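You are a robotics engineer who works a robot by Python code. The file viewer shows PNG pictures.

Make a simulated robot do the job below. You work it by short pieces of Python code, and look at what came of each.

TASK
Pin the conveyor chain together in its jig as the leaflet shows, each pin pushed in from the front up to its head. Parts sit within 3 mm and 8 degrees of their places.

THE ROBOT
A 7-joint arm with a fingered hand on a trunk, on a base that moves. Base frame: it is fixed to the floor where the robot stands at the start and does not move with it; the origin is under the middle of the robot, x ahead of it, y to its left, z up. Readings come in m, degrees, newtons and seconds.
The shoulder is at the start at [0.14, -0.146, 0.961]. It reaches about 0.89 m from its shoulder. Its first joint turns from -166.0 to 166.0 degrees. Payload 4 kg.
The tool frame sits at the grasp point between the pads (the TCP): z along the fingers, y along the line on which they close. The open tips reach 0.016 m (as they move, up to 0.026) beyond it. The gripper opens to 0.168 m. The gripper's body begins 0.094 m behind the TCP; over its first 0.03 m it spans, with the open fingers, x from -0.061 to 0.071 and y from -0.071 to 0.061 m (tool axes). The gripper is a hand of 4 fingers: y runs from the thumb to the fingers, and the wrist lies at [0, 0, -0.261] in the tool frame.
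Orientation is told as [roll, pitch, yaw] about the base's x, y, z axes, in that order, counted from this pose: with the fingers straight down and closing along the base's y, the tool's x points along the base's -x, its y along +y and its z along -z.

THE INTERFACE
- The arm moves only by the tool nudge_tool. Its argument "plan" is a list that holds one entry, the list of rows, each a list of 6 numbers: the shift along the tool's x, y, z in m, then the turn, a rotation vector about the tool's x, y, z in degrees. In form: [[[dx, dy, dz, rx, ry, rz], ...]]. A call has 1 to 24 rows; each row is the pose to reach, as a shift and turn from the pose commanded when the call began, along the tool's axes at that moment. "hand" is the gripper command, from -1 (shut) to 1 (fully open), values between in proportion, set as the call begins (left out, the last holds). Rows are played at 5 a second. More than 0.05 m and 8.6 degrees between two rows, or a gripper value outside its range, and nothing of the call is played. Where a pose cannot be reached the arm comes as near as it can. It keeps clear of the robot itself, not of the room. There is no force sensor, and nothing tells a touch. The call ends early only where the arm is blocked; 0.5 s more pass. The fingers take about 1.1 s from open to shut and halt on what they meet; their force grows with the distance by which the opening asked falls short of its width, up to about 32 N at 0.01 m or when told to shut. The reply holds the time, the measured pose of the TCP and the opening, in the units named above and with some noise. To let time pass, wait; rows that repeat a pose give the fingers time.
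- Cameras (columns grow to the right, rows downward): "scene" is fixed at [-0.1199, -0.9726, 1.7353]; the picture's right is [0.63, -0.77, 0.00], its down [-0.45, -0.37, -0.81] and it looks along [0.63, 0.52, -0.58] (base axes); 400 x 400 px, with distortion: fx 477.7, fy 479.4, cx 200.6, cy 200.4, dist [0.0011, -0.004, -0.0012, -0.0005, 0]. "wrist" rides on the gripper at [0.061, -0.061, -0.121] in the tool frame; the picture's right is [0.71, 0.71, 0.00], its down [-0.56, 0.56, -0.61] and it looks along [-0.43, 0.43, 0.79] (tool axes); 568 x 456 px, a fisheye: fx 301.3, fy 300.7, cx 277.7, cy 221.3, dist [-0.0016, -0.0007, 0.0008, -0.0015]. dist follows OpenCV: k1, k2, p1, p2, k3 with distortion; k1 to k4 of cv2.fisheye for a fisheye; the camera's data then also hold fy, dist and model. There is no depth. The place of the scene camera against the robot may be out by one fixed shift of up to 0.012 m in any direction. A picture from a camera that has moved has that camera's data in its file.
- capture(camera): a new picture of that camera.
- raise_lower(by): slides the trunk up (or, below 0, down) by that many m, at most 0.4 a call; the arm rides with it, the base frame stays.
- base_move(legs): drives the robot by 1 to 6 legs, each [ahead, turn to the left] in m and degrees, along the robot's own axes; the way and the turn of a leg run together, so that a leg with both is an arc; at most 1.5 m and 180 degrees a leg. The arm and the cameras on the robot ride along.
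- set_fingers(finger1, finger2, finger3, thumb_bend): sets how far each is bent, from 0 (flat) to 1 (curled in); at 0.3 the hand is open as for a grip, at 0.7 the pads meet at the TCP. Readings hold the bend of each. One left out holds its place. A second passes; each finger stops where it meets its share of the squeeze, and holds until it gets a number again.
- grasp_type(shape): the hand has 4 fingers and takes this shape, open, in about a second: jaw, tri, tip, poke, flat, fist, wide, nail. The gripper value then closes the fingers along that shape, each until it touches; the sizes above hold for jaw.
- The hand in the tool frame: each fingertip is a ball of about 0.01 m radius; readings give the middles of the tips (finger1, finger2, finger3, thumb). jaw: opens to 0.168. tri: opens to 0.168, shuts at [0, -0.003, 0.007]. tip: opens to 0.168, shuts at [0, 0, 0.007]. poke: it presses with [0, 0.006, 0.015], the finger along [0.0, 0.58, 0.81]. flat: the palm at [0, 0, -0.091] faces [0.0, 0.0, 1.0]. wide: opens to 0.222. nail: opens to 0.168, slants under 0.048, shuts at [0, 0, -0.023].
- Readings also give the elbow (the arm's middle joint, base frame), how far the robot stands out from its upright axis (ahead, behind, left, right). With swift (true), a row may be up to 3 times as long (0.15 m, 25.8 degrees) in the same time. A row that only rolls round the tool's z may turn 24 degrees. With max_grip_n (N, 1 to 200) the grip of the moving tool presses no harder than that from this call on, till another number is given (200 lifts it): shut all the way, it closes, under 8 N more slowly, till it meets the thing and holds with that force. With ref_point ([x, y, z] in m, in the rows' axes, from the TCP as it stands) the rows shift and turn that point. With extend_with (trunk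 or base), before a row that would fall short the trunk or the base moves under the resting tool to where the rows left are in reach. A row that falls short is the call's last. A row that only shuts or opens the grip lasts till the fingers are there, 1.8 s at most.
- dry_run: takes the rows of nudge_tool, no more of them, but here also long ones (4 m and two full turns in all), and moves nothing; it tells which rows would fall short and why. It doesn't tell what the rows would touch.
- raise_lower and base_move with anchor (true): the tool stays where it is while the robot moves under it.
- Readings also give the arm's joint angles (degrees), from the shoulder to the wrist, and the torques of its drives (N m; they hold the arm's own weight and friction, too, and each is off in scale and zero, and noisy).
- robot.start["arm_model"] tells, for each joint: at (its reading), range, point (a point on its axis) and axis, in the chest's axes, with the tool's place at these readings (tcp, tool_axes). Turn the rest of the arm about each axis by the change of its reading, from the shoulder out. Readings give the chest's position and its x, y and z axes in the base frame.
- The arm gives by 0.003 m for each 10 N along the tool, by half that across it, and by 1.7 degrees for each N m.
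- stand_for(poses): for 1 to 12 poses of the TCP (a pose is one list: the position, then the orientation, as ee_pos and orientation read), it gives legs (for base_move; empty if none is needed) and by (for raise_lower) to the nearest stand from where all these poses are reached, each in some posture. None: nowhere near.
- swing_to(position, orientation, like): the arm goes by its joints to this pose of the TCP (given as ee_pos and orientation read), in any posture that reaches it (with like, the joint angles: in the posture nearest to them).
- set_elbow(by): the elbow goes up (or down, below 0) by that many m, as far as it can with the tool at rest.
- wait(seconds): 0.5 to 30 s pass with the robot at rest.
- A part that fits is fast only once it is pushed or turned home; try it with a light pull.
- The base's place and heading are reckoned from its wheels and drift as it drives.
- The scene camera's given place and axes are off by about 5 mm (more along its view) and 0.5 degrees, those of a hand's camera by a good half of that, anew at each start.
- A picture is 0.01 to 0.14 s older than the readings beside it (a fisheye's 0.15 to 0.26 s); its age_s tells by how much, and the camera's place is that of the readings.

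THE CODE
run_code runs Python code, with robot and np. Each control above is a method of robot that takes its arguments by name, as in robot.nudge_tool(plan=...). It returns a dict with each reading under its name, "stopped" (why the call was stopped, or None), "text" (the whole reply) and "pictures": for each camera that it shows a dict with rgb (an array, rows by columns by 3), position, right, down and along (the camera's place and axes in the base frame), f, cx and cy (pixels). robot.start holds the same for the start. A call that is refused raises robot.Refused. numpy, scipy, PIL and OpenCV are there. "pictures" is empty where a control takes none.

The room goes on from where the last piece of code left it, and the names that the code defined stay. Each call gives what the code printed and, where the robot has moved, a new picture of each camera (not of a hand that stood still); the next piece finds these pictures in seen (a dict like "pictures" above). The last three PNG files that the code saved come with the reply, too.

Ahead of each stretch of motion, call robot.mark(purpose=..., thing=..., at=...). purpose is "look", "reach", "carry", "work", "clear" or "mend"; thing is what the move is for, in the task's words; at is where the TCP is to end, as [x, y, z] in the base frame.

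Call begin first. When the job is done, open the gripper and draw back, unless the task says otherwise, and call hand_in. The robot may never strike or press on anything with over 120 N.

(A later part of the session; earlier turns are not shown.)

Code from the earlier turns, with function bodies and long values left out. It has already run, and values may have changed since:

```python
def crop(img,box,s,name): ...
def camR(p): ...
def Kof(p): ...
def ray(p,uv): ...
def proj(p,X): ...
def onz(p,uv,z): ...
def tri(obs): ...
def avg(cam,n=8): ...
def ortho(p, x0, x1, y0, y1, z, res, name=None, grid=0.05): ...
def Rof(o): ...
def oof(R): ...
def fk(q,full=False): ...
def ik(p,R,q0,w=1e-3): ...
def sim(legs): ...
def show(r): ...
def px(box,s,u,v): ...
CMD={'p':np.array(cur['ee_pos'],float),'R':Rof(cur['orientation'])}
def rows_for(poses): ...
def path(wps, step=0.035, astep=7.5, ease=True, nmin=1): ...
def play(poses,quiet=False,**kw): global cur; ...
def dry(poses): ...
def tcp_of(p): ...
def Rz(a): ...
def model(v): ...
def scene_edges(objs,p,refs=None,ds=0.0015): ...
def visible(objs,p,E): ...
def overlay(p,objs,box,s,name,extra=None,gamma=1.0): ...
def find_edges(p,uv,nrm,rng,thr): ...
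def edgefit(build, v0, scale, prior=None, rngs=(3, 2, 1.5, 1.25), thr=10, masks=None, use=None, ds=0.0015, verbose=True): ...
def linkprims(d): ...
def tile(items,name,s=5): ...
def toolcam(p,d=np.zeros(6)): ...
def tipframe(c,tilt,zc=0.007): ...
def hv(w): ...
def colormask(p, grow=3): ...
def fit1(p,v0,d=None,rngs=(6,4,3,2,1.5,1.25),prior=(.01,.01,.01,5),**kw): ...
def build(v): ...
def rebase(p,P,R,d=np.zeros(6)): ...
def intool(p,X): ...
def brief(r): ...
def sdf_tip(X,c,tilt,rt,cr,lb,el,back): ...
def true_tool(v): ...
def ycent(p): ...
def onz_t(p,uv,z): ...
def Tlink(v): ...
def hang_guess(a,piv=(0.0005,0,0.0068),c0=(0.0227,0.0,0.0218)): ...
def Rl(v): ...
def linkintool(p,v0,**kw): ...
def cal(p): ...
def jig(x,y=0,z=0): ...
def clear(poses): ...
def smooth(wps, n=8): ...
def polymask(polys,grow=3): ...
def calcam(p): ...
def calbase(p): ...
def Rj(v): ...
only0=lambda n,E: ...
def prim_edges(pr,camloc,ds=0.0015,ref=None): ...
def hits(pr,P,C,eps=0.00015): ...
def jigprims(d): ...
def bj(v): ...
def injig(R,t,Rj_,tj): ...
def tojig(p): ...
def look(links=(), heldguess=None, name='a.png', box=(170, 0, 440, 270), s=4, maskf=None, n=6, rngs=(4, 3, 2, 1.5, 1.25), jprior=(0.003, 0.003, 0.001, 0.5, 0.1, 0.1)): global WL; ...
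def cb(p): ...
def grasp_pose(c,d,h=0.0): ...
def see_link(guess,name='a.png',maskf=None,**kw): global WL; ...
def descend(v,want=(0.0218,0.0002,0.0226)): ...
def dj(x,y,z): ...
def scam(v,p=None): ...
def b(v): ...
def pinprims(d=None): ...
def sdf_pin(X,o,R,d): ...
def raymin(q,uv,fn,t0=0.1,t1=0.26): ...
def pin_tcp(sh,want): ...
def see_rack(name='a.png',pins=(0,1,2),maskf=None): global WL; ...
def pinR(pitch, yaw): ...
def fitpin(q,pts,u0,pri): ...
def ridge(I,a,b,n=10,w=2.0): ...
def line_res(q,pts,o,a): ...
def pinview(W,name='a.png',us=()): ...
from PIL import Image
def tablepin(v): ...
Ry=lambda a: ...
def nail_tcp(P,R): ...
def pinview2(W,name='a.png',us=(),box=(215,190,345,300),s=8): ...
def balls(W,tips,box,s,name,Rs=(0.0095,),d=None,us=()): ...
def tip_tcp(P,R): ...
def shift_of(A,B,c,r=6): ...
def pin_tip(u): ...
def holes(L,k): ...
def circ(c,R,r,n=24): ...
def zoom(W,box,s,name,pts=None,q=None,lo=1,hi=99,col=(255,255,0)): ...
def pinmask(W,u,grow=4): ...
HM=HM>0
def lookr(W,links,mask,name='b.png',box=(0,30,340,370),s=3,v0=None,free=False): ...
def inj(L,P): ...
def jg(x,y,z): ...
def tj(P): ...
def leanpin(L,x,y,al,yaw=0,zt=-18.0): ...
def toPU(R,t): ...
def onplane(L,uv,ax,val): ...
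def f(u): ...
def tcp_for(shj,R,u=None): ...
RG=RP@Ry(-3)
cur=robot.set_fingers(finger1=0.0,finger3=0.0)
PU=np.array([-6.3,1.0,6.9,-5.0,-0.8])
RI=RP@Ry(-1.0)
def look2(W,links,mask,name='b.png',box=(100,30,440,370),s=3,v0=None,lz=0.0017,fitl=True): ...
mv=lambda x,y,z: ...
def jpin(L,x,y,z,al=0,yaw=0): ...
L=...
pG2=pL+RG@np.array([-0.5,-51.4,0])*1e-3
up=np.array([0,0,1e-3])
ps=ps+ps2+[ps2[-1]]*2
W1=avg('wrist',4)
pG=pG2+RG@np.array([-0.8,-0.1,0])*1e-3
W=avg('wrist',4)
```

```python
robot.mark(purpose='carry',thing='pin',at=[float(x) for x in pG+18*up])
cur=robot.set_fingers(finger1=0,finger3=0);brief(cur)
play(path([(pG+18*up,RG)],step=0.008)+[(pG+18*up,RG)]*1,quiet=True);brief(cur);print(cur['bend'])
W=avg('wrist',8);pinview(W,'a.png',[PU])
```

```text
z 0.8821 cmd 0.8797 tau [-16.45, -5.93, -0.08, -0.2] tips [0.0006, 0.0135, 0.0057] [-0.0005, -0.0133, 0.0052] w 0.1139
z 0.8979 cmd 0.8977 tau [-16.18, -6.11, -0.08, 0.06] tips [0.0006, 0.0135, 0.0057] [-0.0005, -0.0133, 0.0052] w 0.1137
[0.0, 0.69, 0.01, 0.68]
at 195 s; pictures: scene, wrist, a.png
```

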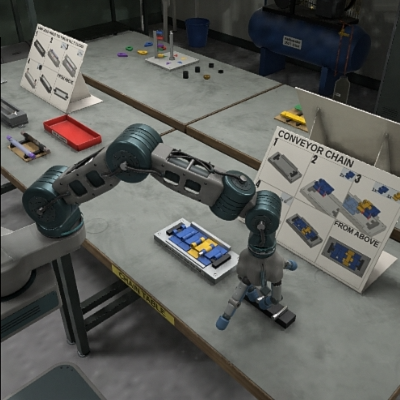

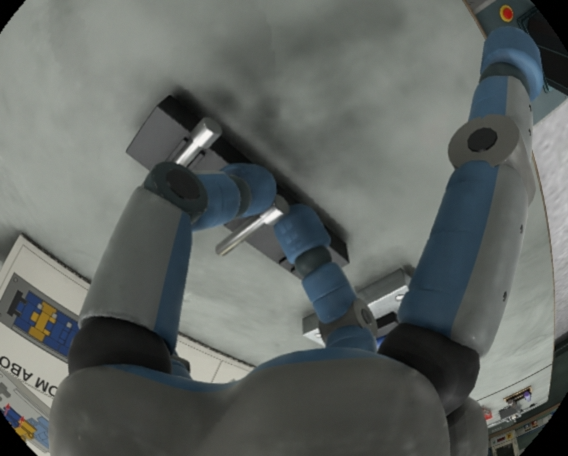

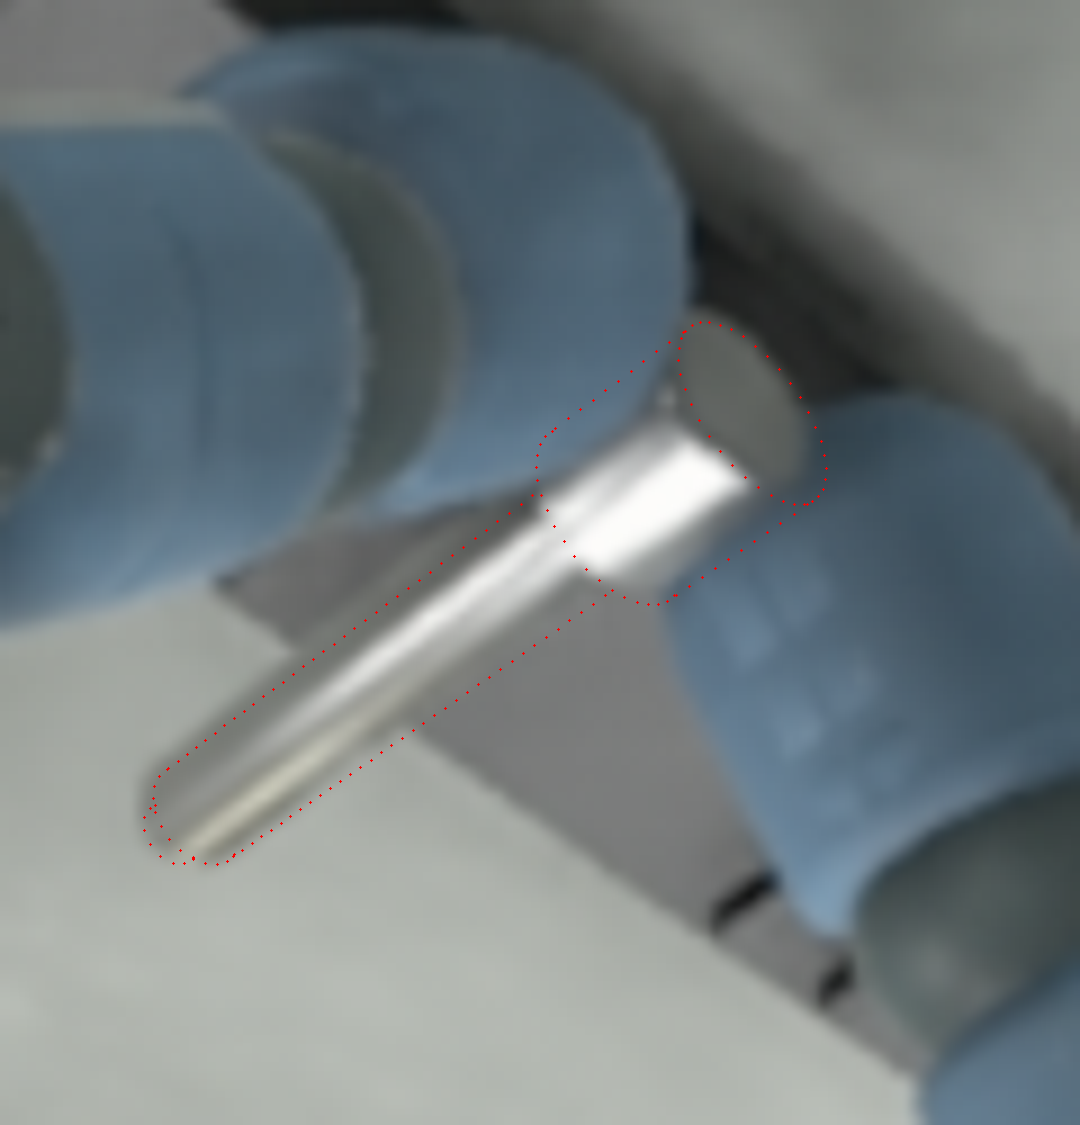

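```python
WH2=W
PU1=list(PU)
PU2=[-6.5,0.55,7.0,-5.0,-0.8]
pinview(W,'a.png',[PU2])
tgt=jg(-40.3,-29,13)-RI@pin_tip(PU2)*1e-3
print(tj(tgt))
wp=[(jg(200,-76,35),RI),(jg(40,-84,35),RI),(jg(-25,-84,31),RI),(tgt,RI)]
ps=path(smooth(wp),step=0.03);ps+= [ps[-1]]*2
for p,R in ps: print(tj(p).round(1),tj(p+R@pin_tip(PU2)*1e-3).round(1))
dry(ps);print(clear(ps))
```

```text
[-40.0886 -77.5143  22.8153]
[248.5 -51.3  30.1] [248.3  -2.5  21.7]
[223.1 -63.3  32.5] [222.9 -14.6  23.3]
[196.2 -71.5  34. ] [196.  -22.9  24.3]
[168.5 -76.   34.7] [168.2 -27.5  24.8]
[140.4 -78.7  34.9] [140.2 -30.2  25.1]
[112.3 -80.4  35. ] [112.1 -31.9  25.2]
[ 84.1 -81.7  34.9] [ 83.9 -33.2  25.1]
[ 56.  -82.9  34.6] [ 55.8 -34.3  24.8]
[ 27.8 -83.7  33.9] [ 27.6 -35.2  24.1]
[ -0.3 -83.9  32.5] [ -0.5 -35.4  22.6]
[-28.  -81.9  28.5] [-28.2 -33.4  18.7]
[-40.1 -77.5  22.8] [-40.3 -29.   13. ]
[-40.1 -77.5  22.8] [-40.3 -29.   13. ]
[-40.1 -77.5  22.8] [-40.3 -29.   13. ]
every row is in reach
fingertips at the last pose, as now bent (base frame): [[0.457, -0.268, 0.905], [0.584, -0.271, 0.887], [0.706, -0.299, 0.909], [0.581, -0.297, 0.887]]
0.113
at 195 s; pictures: scene, wrist, a.png
```

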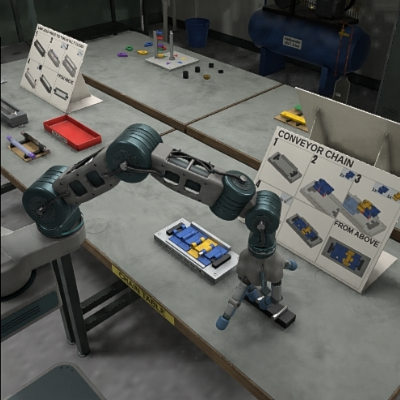

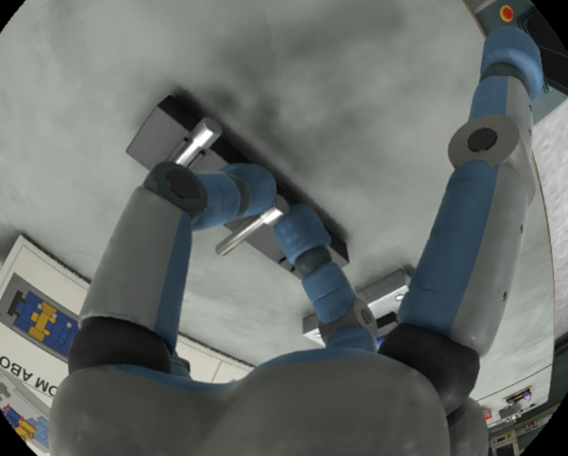

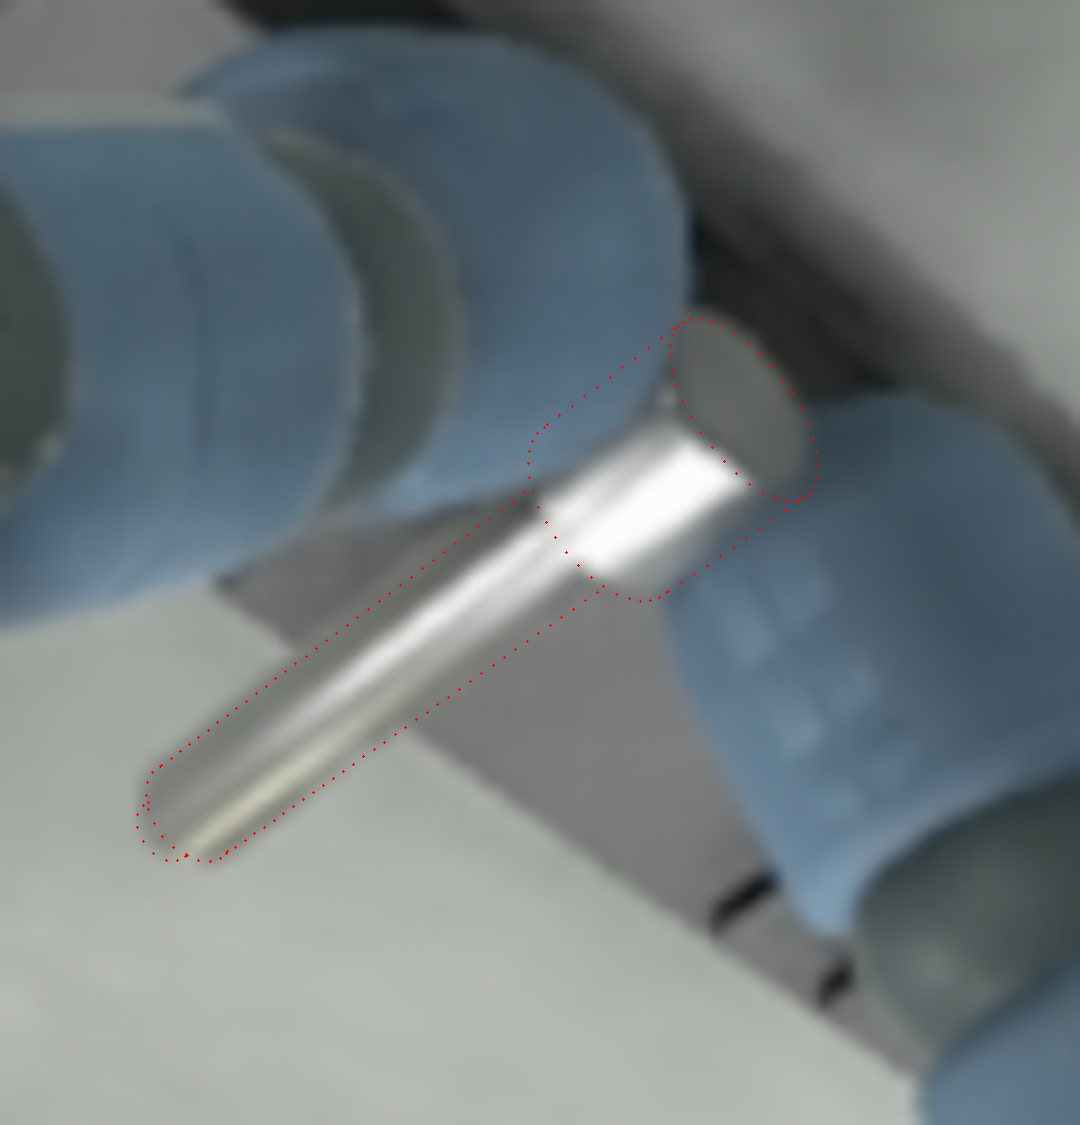

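```python
PU2=[-6.3,0.6,7.1,-5.0,-0.8]
robot.mark(purpose='carry',thing='pin',at=[float(x) for x in tgt])
play(ps);brief(cur)
W=avg('wrist',8);pinview(W,'a.png',[PU2])
links0=[tuple(l) for l in L['links']]
L=look2(W,links0,HM|pinmask(W,PU2),name='b.png')
tipP=CMD['p']+CMD['R']@pin_tip(PU2)*1e-3;print('tip',inj(L,tipP),'shoulder',inj(L,CMD['p']+CMD['R']@np.array(PU2[:3])*1e-3))
for k in(1,2,3,4): print(k,inj(L,holes(L,k)[0]))
```

```text
{'stopped': None, 'clock': 197.8, 'ee_pos': [0.5828, -0.2846, 0.8925], 'orientation': [0.2, -1.3, -7.1], 'grip_width': 0.1137, 'bend': [0.0, 0.69, 0.01, 0.68], 'fingertips': [[0.126, -0.0006, -0.0153], [0.0006, 0.0135, 0.0057], [-0.1245, 0.0, -0.0143], [-0.0005, -0.0133, 0.0052]], 'joint angles': [-36.0, 79.7, 19.5, 117.4, -1.3, 42.2, -132.8], 'joint torques': [0.48, 0.72, -11.02, -4.54, -0.02, 0.08, 0.03], 'robot x, y, heading': [0.1517, -0.0901, -7.2], 'chest position': [0.1531, -0.0908, 1.1042], 'trunk travel left (down, up)': [-0.584, 0.006]}
cmd [ 0.5802 -0.2855  0.8916] [ 0.   -1.   -7.05] err mm [2.6 0.9 0.9]
z 0.8925 cmd 0.8916 tau [-11.02, -4.54, -0.02, 0.08] tips [0.0006, 0.0135, 0.0057] [-0.0005, -0.0133, 0.0052] w 0.1137
n [1270] rms px 0.357 med 0.211
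jig shift [ 1.65 -0.23 -1.67] [0.29 0.05 0.26]
links [[-58.58, 0.49, 0.27], [-20.79, 0.62, -0.05], [19.94, 0.65, 0.64], [58.3, 0.87, 0.07]]
tip [[-40.0487 -29.4304  13.5201]] shoulder [[-40.6349 -71.3371  16.2564]]
1 [[-77.1014 -20.5733  10.2252]]
2 [[-39.422  -20.3358  10.2252]]
3 [[  1.5634 -20.5268  10.2252]]
4 [[ 39.7056 -20.123   10.2252]]
at 198 s; pictures: scene, wrist, a.png, b.png
```

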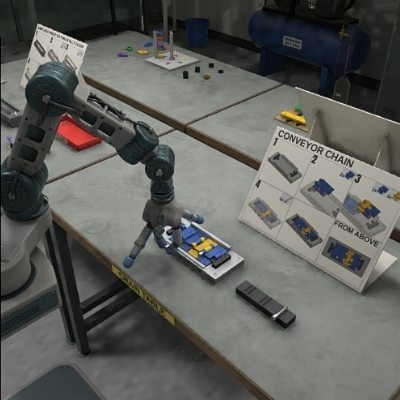

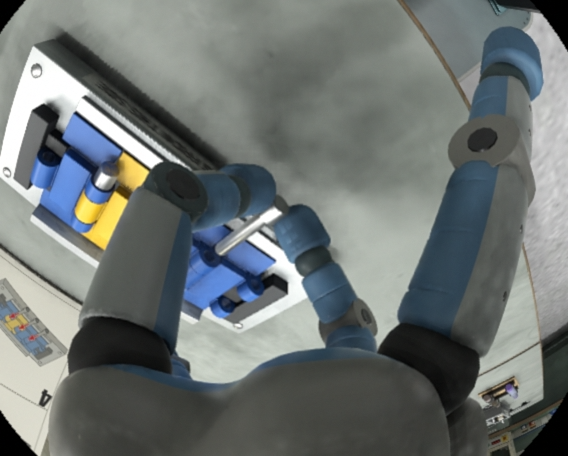

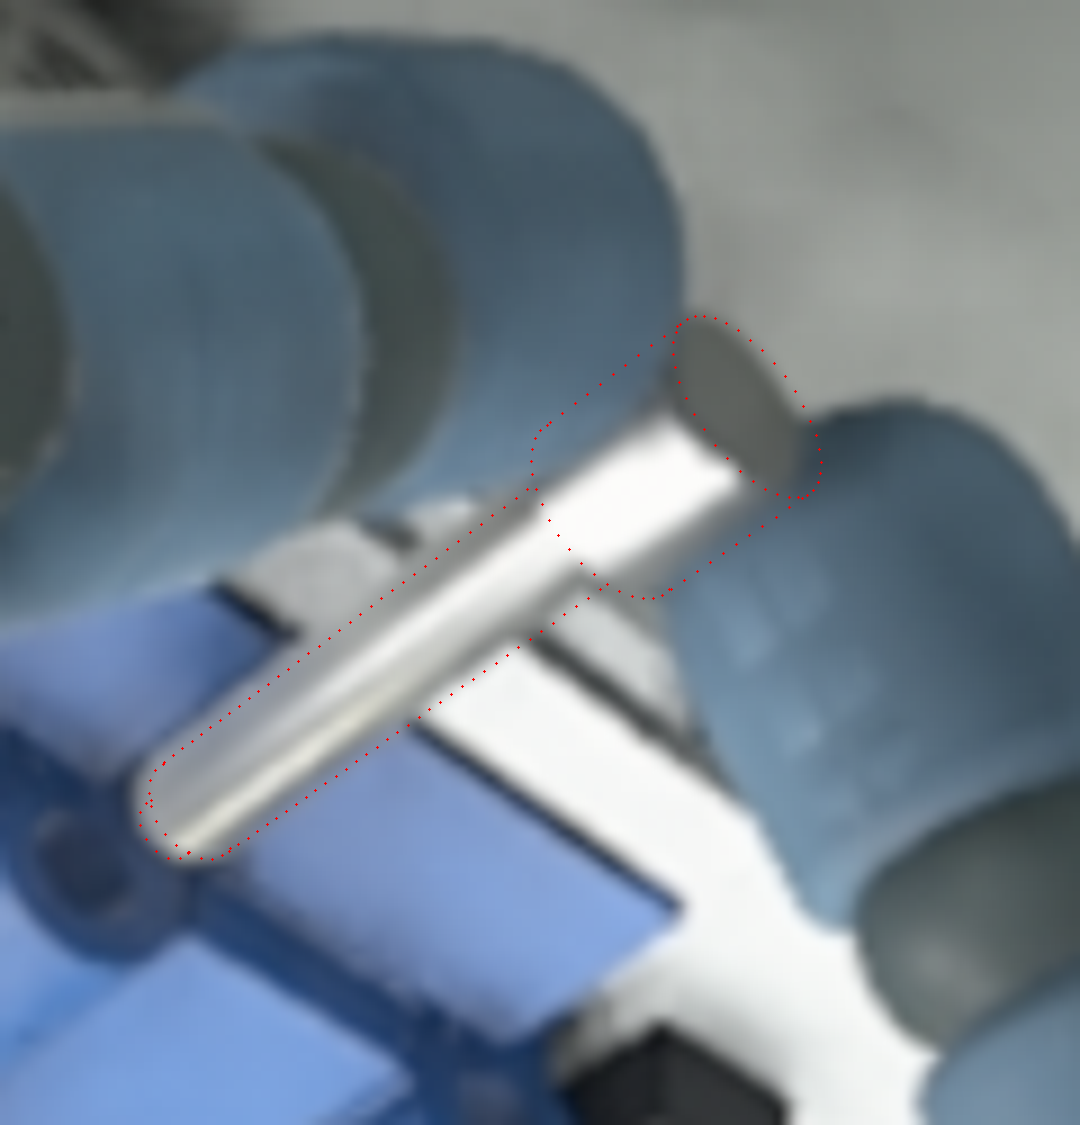

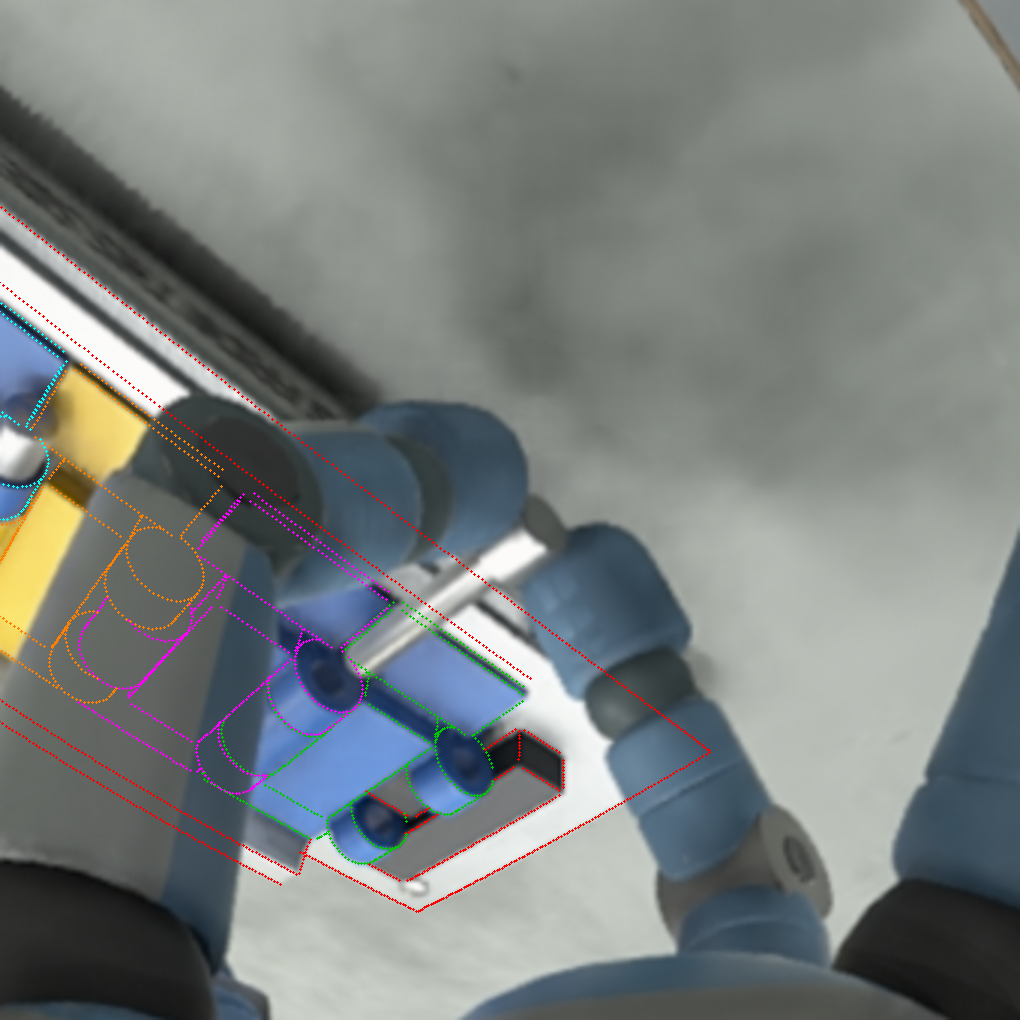

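```python
q=L['q'];Rj_=L['Rj']
def J(x,y,z): return L['tj']+L['Rj']@np.array([x,y,z])*1e-3
pts=np.r_[circ(J(-39.6,-20.3,10.5),Rj_,0.0045),circ(J(-39.6,-20.3,10.5),Rj_,0.0086),circ(J(-77.2,-20.4,10.5),Rj_,0.0045),circ(J(-77.2,-20.4,10.5),Rj_,0.0086)]
zoom(W,(185,225,275,315),12,'a.png',pts,q,hi=80)
zoom(W,(185,225,275,315),12,'b.png',None,q,hi=70)
overlay(q,L['objs'],(20,90,200,270),6,'c.png',gamma=0.8)
```

```text
at 198 s; pictures: a.png, b.png, c.png
```

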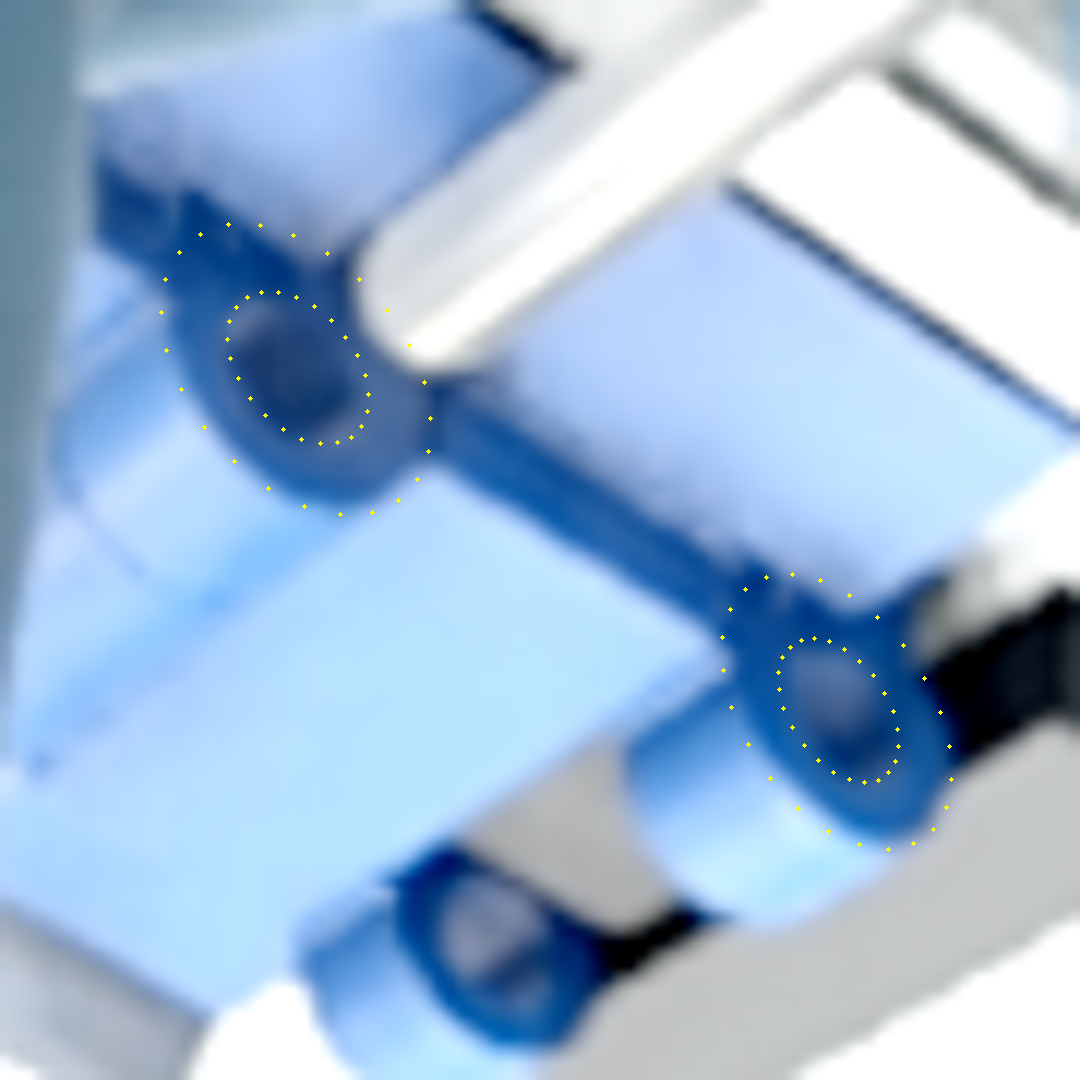

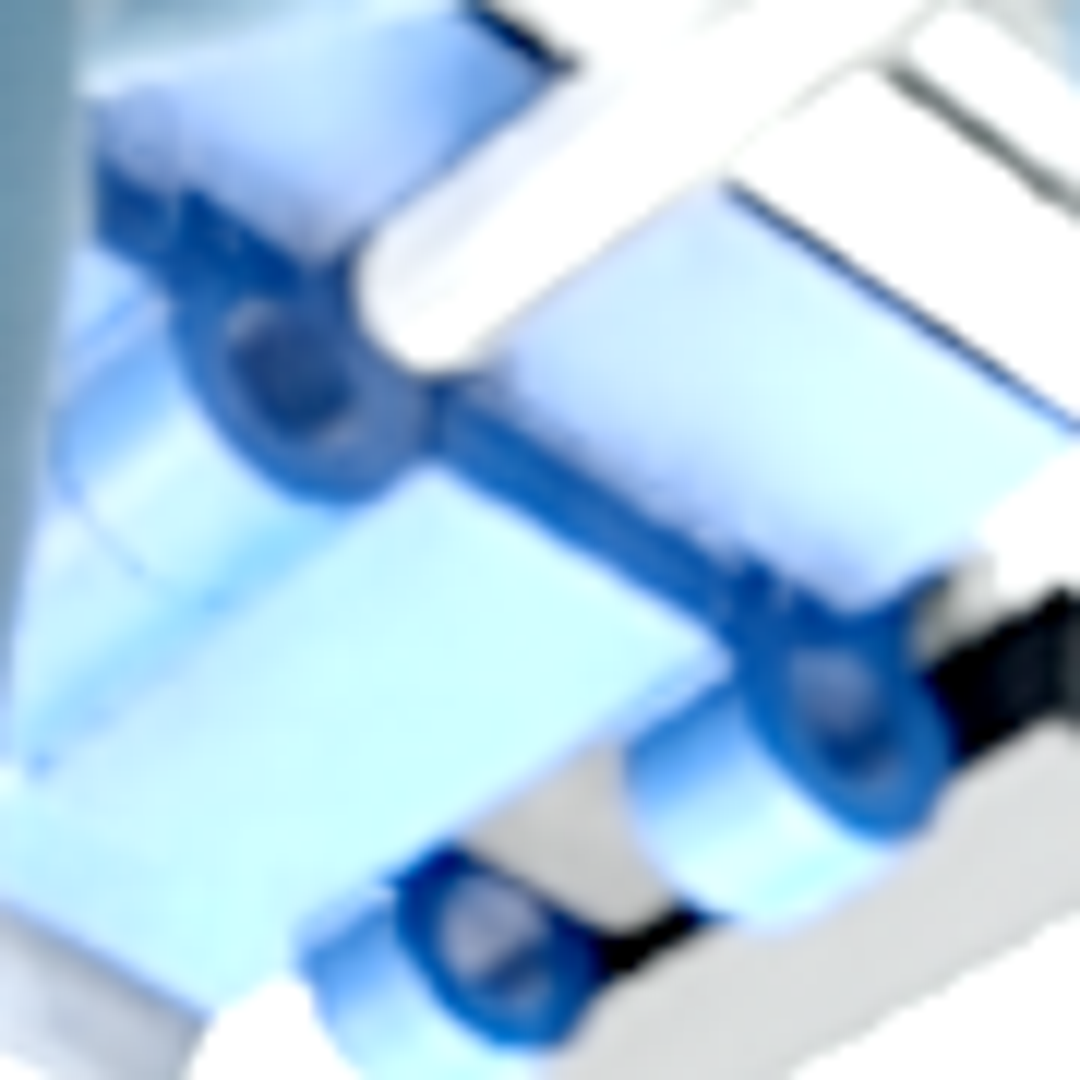

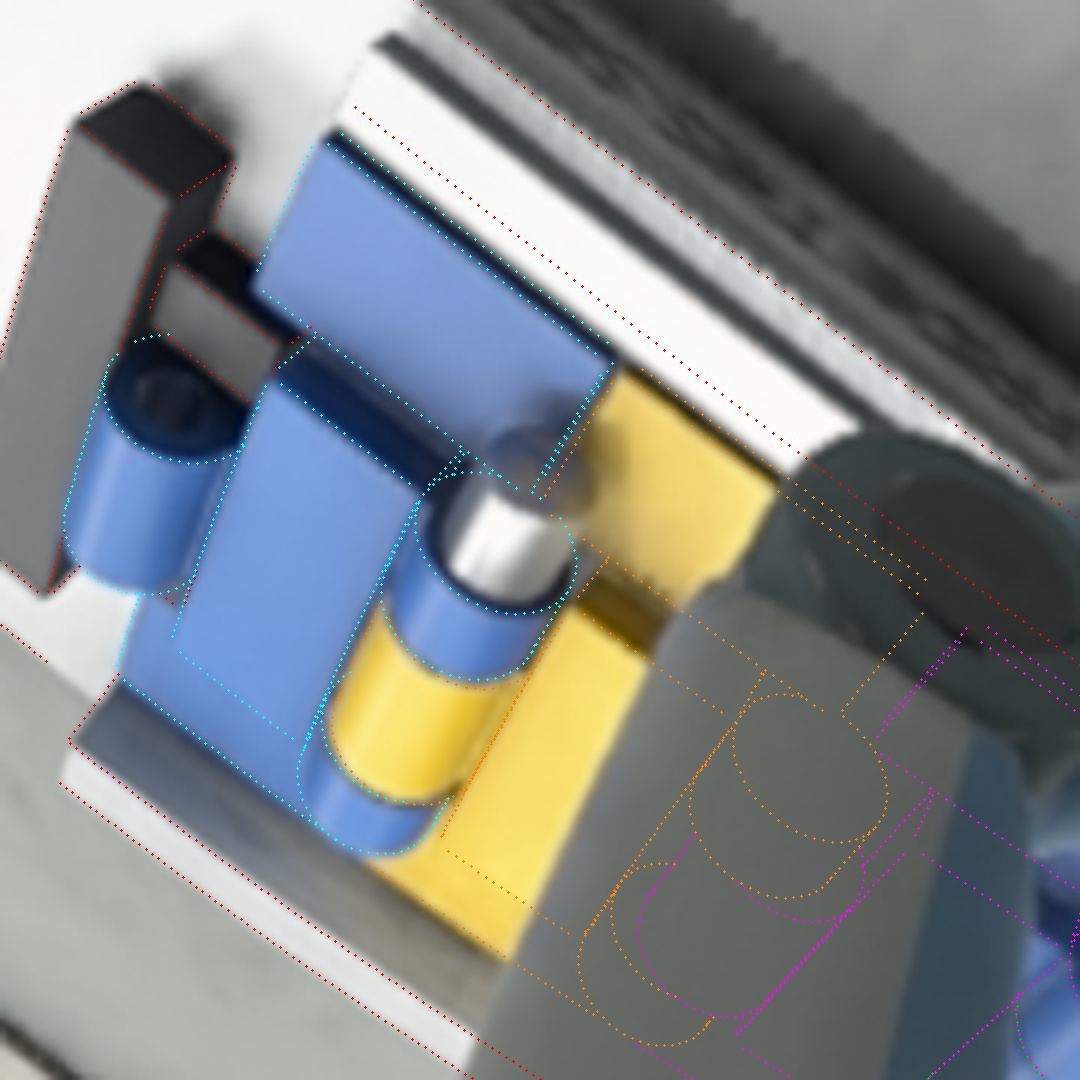

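```python
p0=CMD['p'].copy();RJ1=L['Rj'].copy();L0=L
robot.mark(purpose='work',thing='pin',at=[float(x) for x in mv(2,25,-2.4)[0]])
play([mv(0.2,1.5,-1.8),mv(0.4,4,-2.9),mv(0.4,7,-2.9),mv(0.4,8.8,-2.9),mv(0.4,8.8,-2.9),mv(0.4,8.8,-2.9)],quiet=True);brief(cur)
def chk(u=None,name='a.png'):
    global W,L,q
    u=PU2 if u is None else u
    W=avg('wrist',8)
    L=look2(W,[tuple(l) for l in L['links']],HM|pinmask(W,u),name='b.png',box=(20,60,360,400));q=L['q']
    print('tip',inj(L,CMD['p']+CMD['R']@pin_tip(u)*1e-3).round(2),'shoulder',inj(L,CMD['p']+CMD['R']@np.array(u[:3])*1e-3).round(2))
    pinview(W,name,[u])
chk()
pts=np.r_[circ(J(-39.6,-20.3,10.5),L['Rj'],0.0045),circ(J(-39.6,-20.3,10.5),L['Rj'],0.0086)]
zoom(W,(185,215,275,305),12,'c.png',pts,q,hi=85)
```

```text
z 0.89 cmd 0.8887 tau [-11.35, -4.54, -0.02, -0.06] tips [0.0006, 0.0135, 0.0057] [-0.0005, -0.0133, 0.0052] w 0.1137
n [1264] rms px 0.382 med 0.225
jig shift [ 2.22  0.05 -0.92] [ 0.23 -0.1   0.26]
links [[-58.56, 0.52, 0.05], [-20.65, 0.72, -0.07], [19.88, 0.64, 0.69], [58.28, 0.88, 0.03]]
tip [[-40.17 -20.94   9.98]] shoulder [[-40.71 -62.84  12.74]]
at 199 s; pictures: scene, wrist, b.png, a.png, c.png
```

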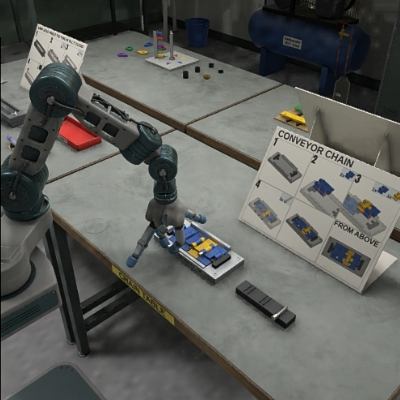

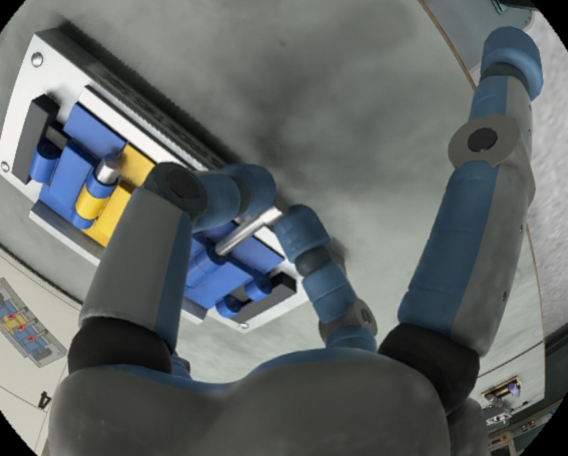

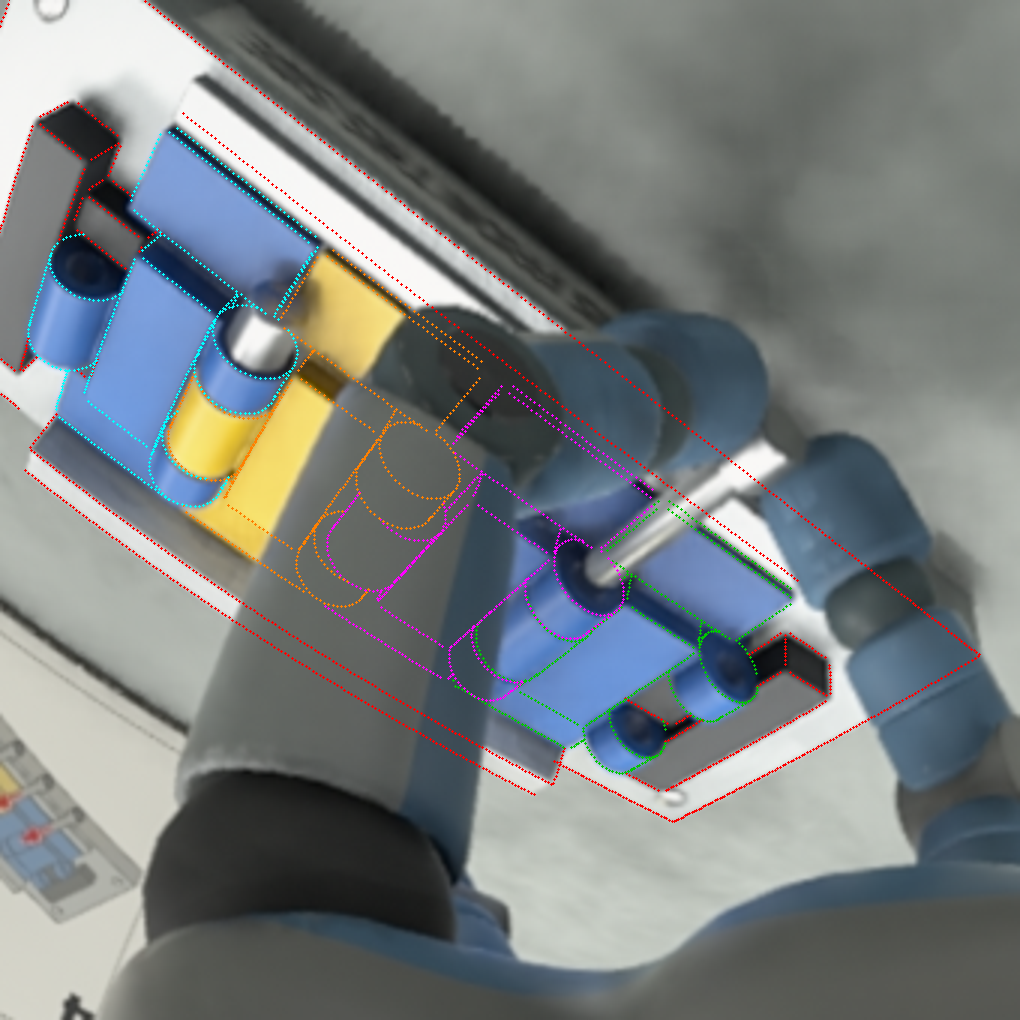

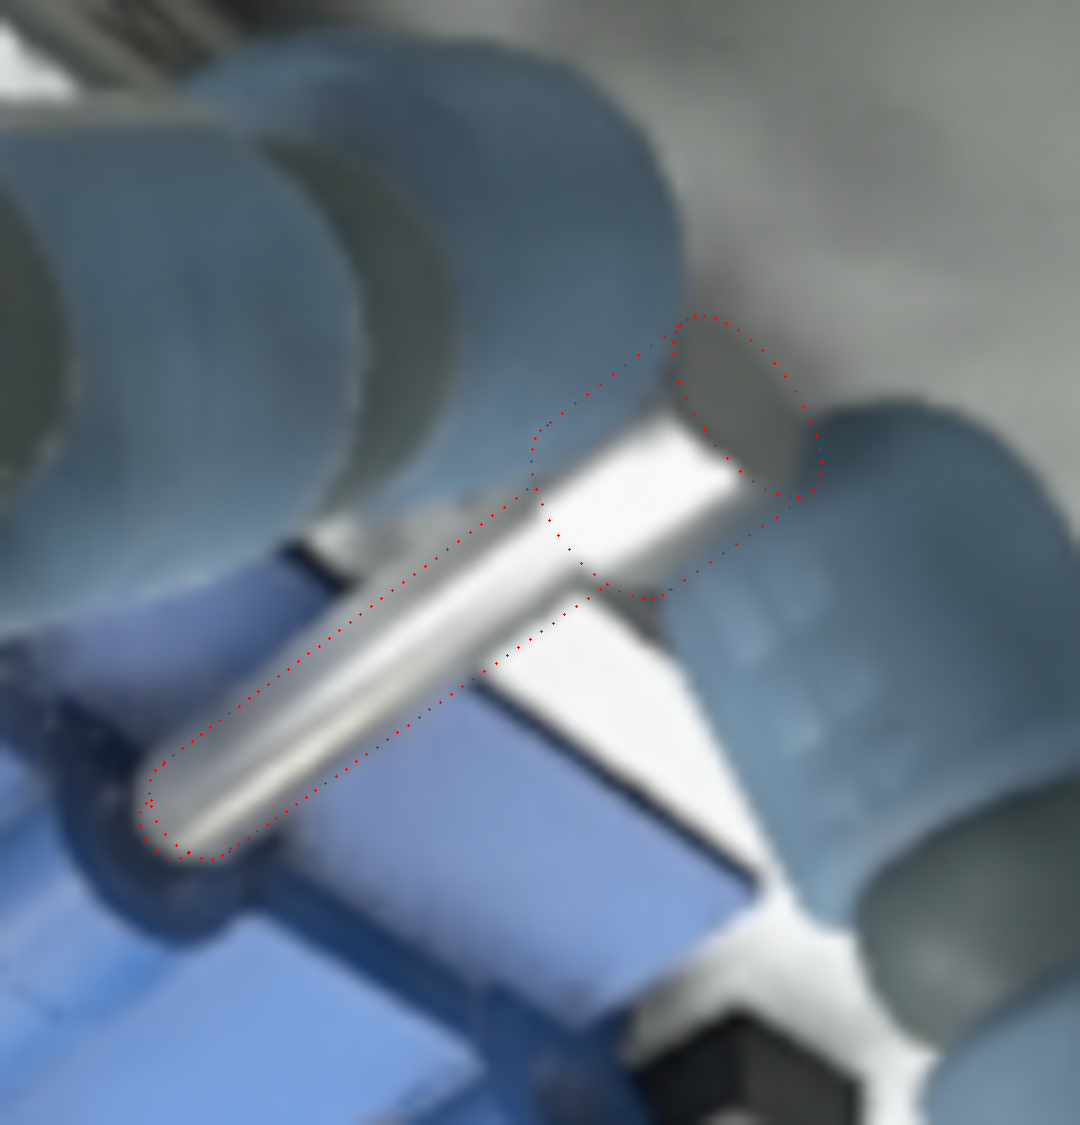

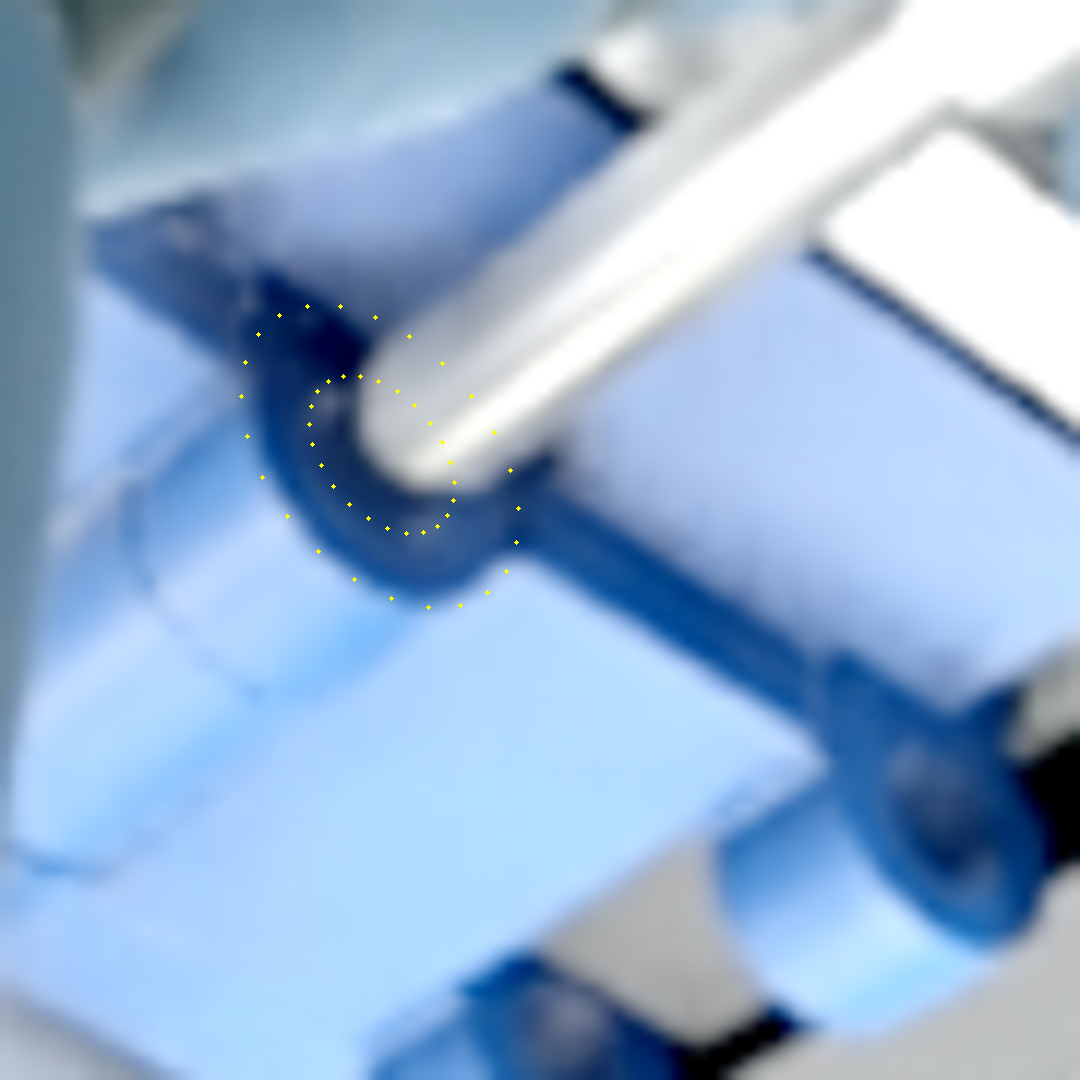

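```python
play([mv(0.95,10,-2.35),mv(0.95,13,-2.3),mv(0.95,16.5,-2.2),mv(0.95,16.5,-2.2),mv(0.95,16.5,-2.2)],quiet=True);brief(cur)
chk()
```

```text
z 0.8895 cmd 0.8893 tau [-11.02, -4.85, 0.08, -0.01] tips [0.0006, 0.0135, 0.0057] [-0.0005, -0.0133, 0.0052] w 0.1137
n [1268] rms px 0.381 med 0.215
jig shift [ 1.74  0.19 -0.72] [ 0.37 -0.06  0.25]
links [[-58.64, 0.68, -0.26], [-20.49, 0.62, 0.34], [19.87, 0.67, 0.59], [58.25, 0.91, -0.05]]
tip [[-39.2  -13.28  10.45]] shoulder [[-39.84 -55.19  13.2 ]]
at 200 s; pictures: scene, wrist, b.png, a.png
```

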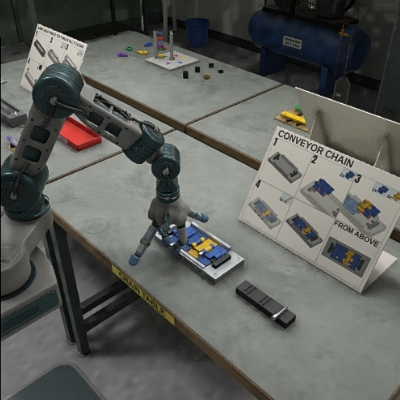

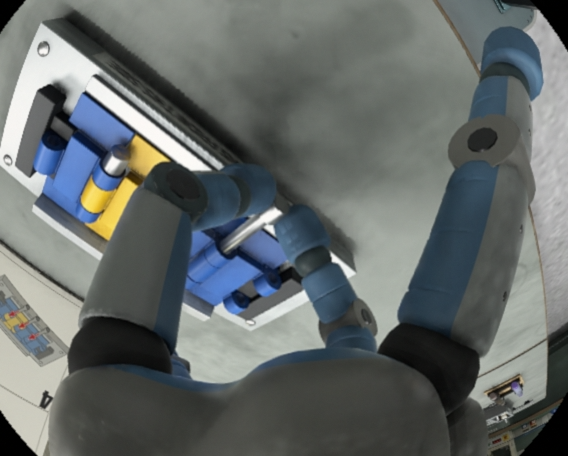

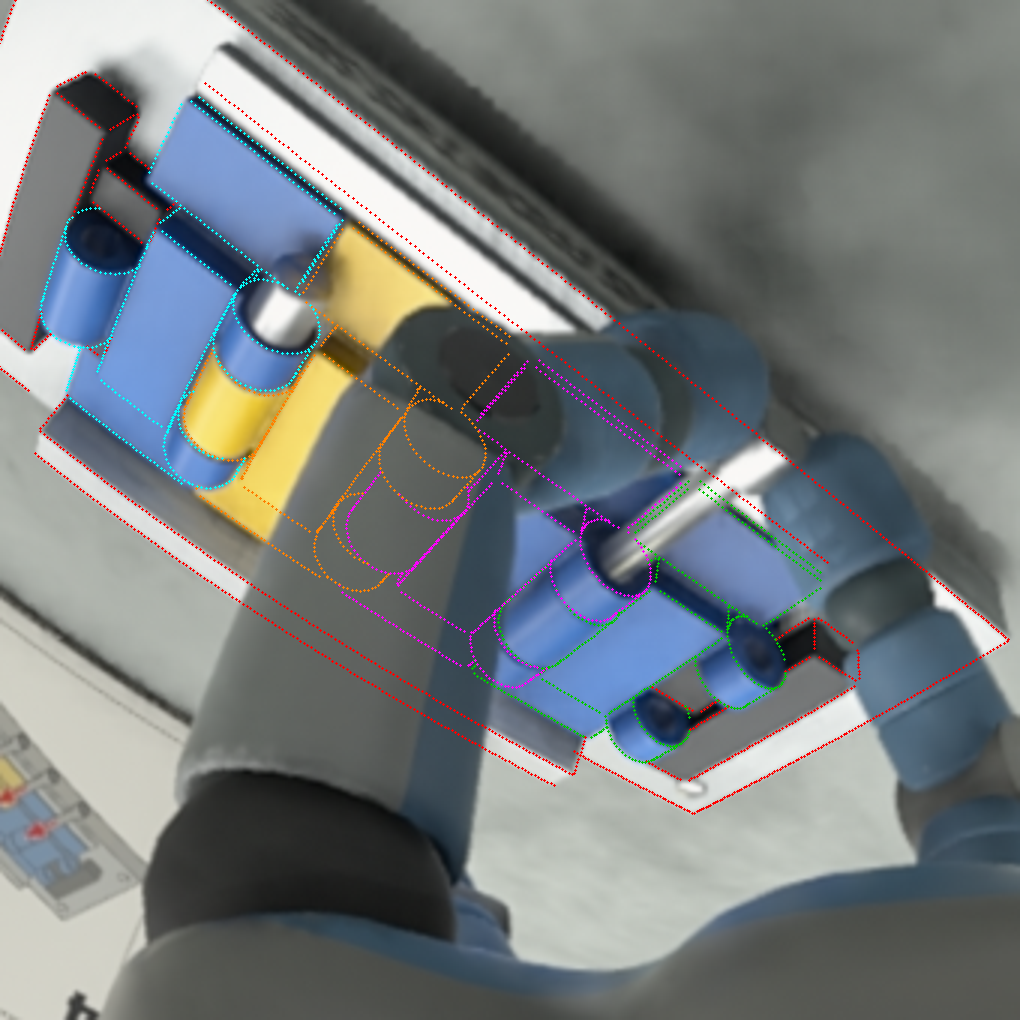

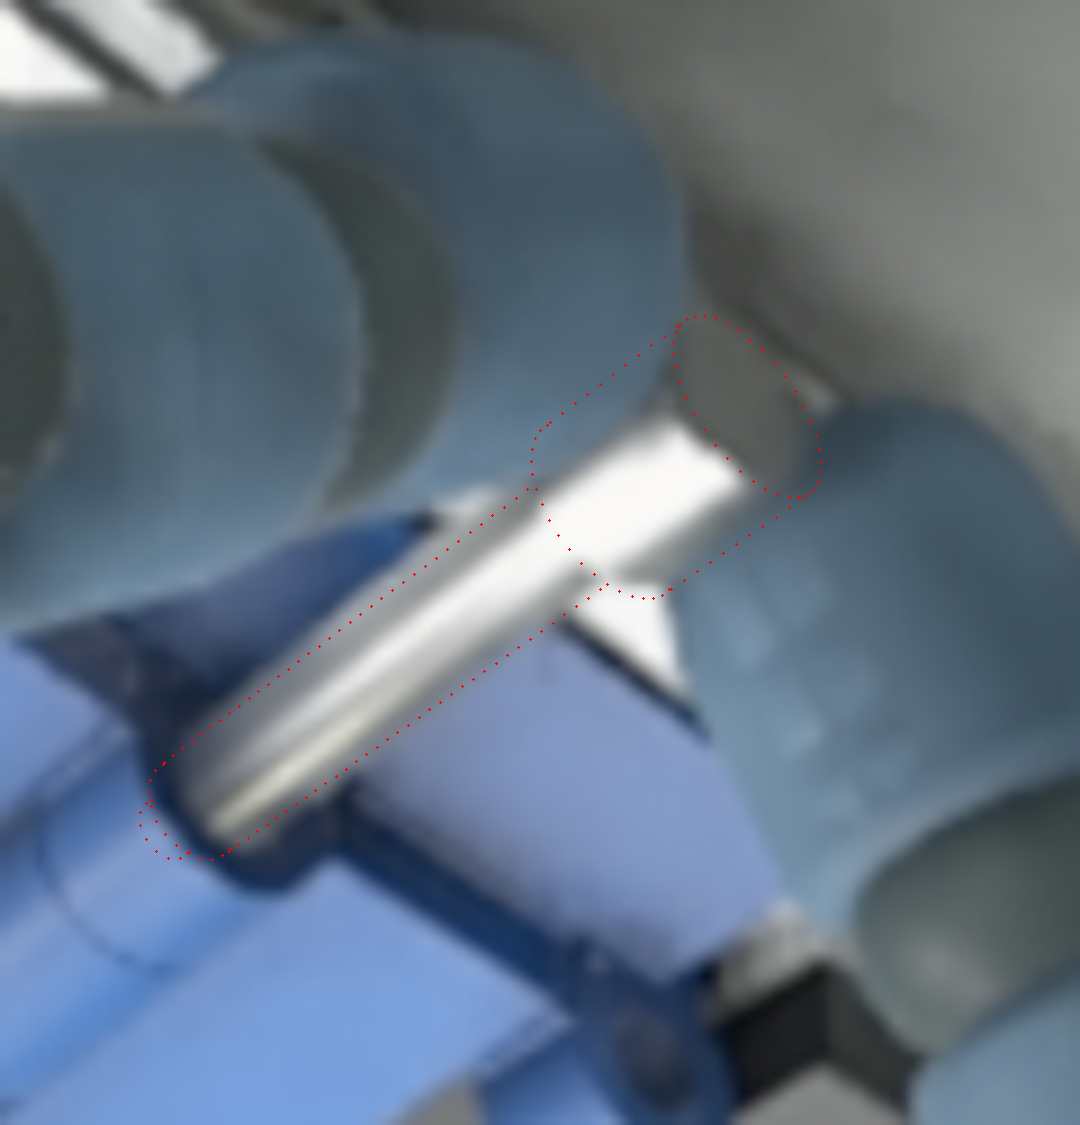

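```python
play([mv(0.8,19,-2.15),mv(0.8,22,-2.05),mv(0.8,24.5,-1.95),mv(1.8,24.6,-1.95),mv(2.9,24.6,-1.95),mv(2.9,24.6,-1.95),mv(2.9,24.6,-1.95)],quiet=True);brief(cur)
chk()
```

```text
z 0.8908 cmd 0.8896 tau [-12.76, -7.88, -0.86, -1.95] tips [0.0006, 0.0135, 0.0057] [-0.0005, -0.0133, 0.0052] w 0.1168
n [924] rms px 0.418 med 0.253
jig shift [ 4.29 -2.89 -0.23] [0.32 0.02 0.21]
links [[-58.89, 7.29, 0.6], [-20.72, 6.56, -0.47], [19.36, 7.47, 1.27], [57.86, 1.34, -0.22]]
tip [[-39.77  -2.12  10.16]] shoulder [[-40.38 -44.02  12.94]]
at 202 s; pictures: scene, wrist, b.png, a.png
```

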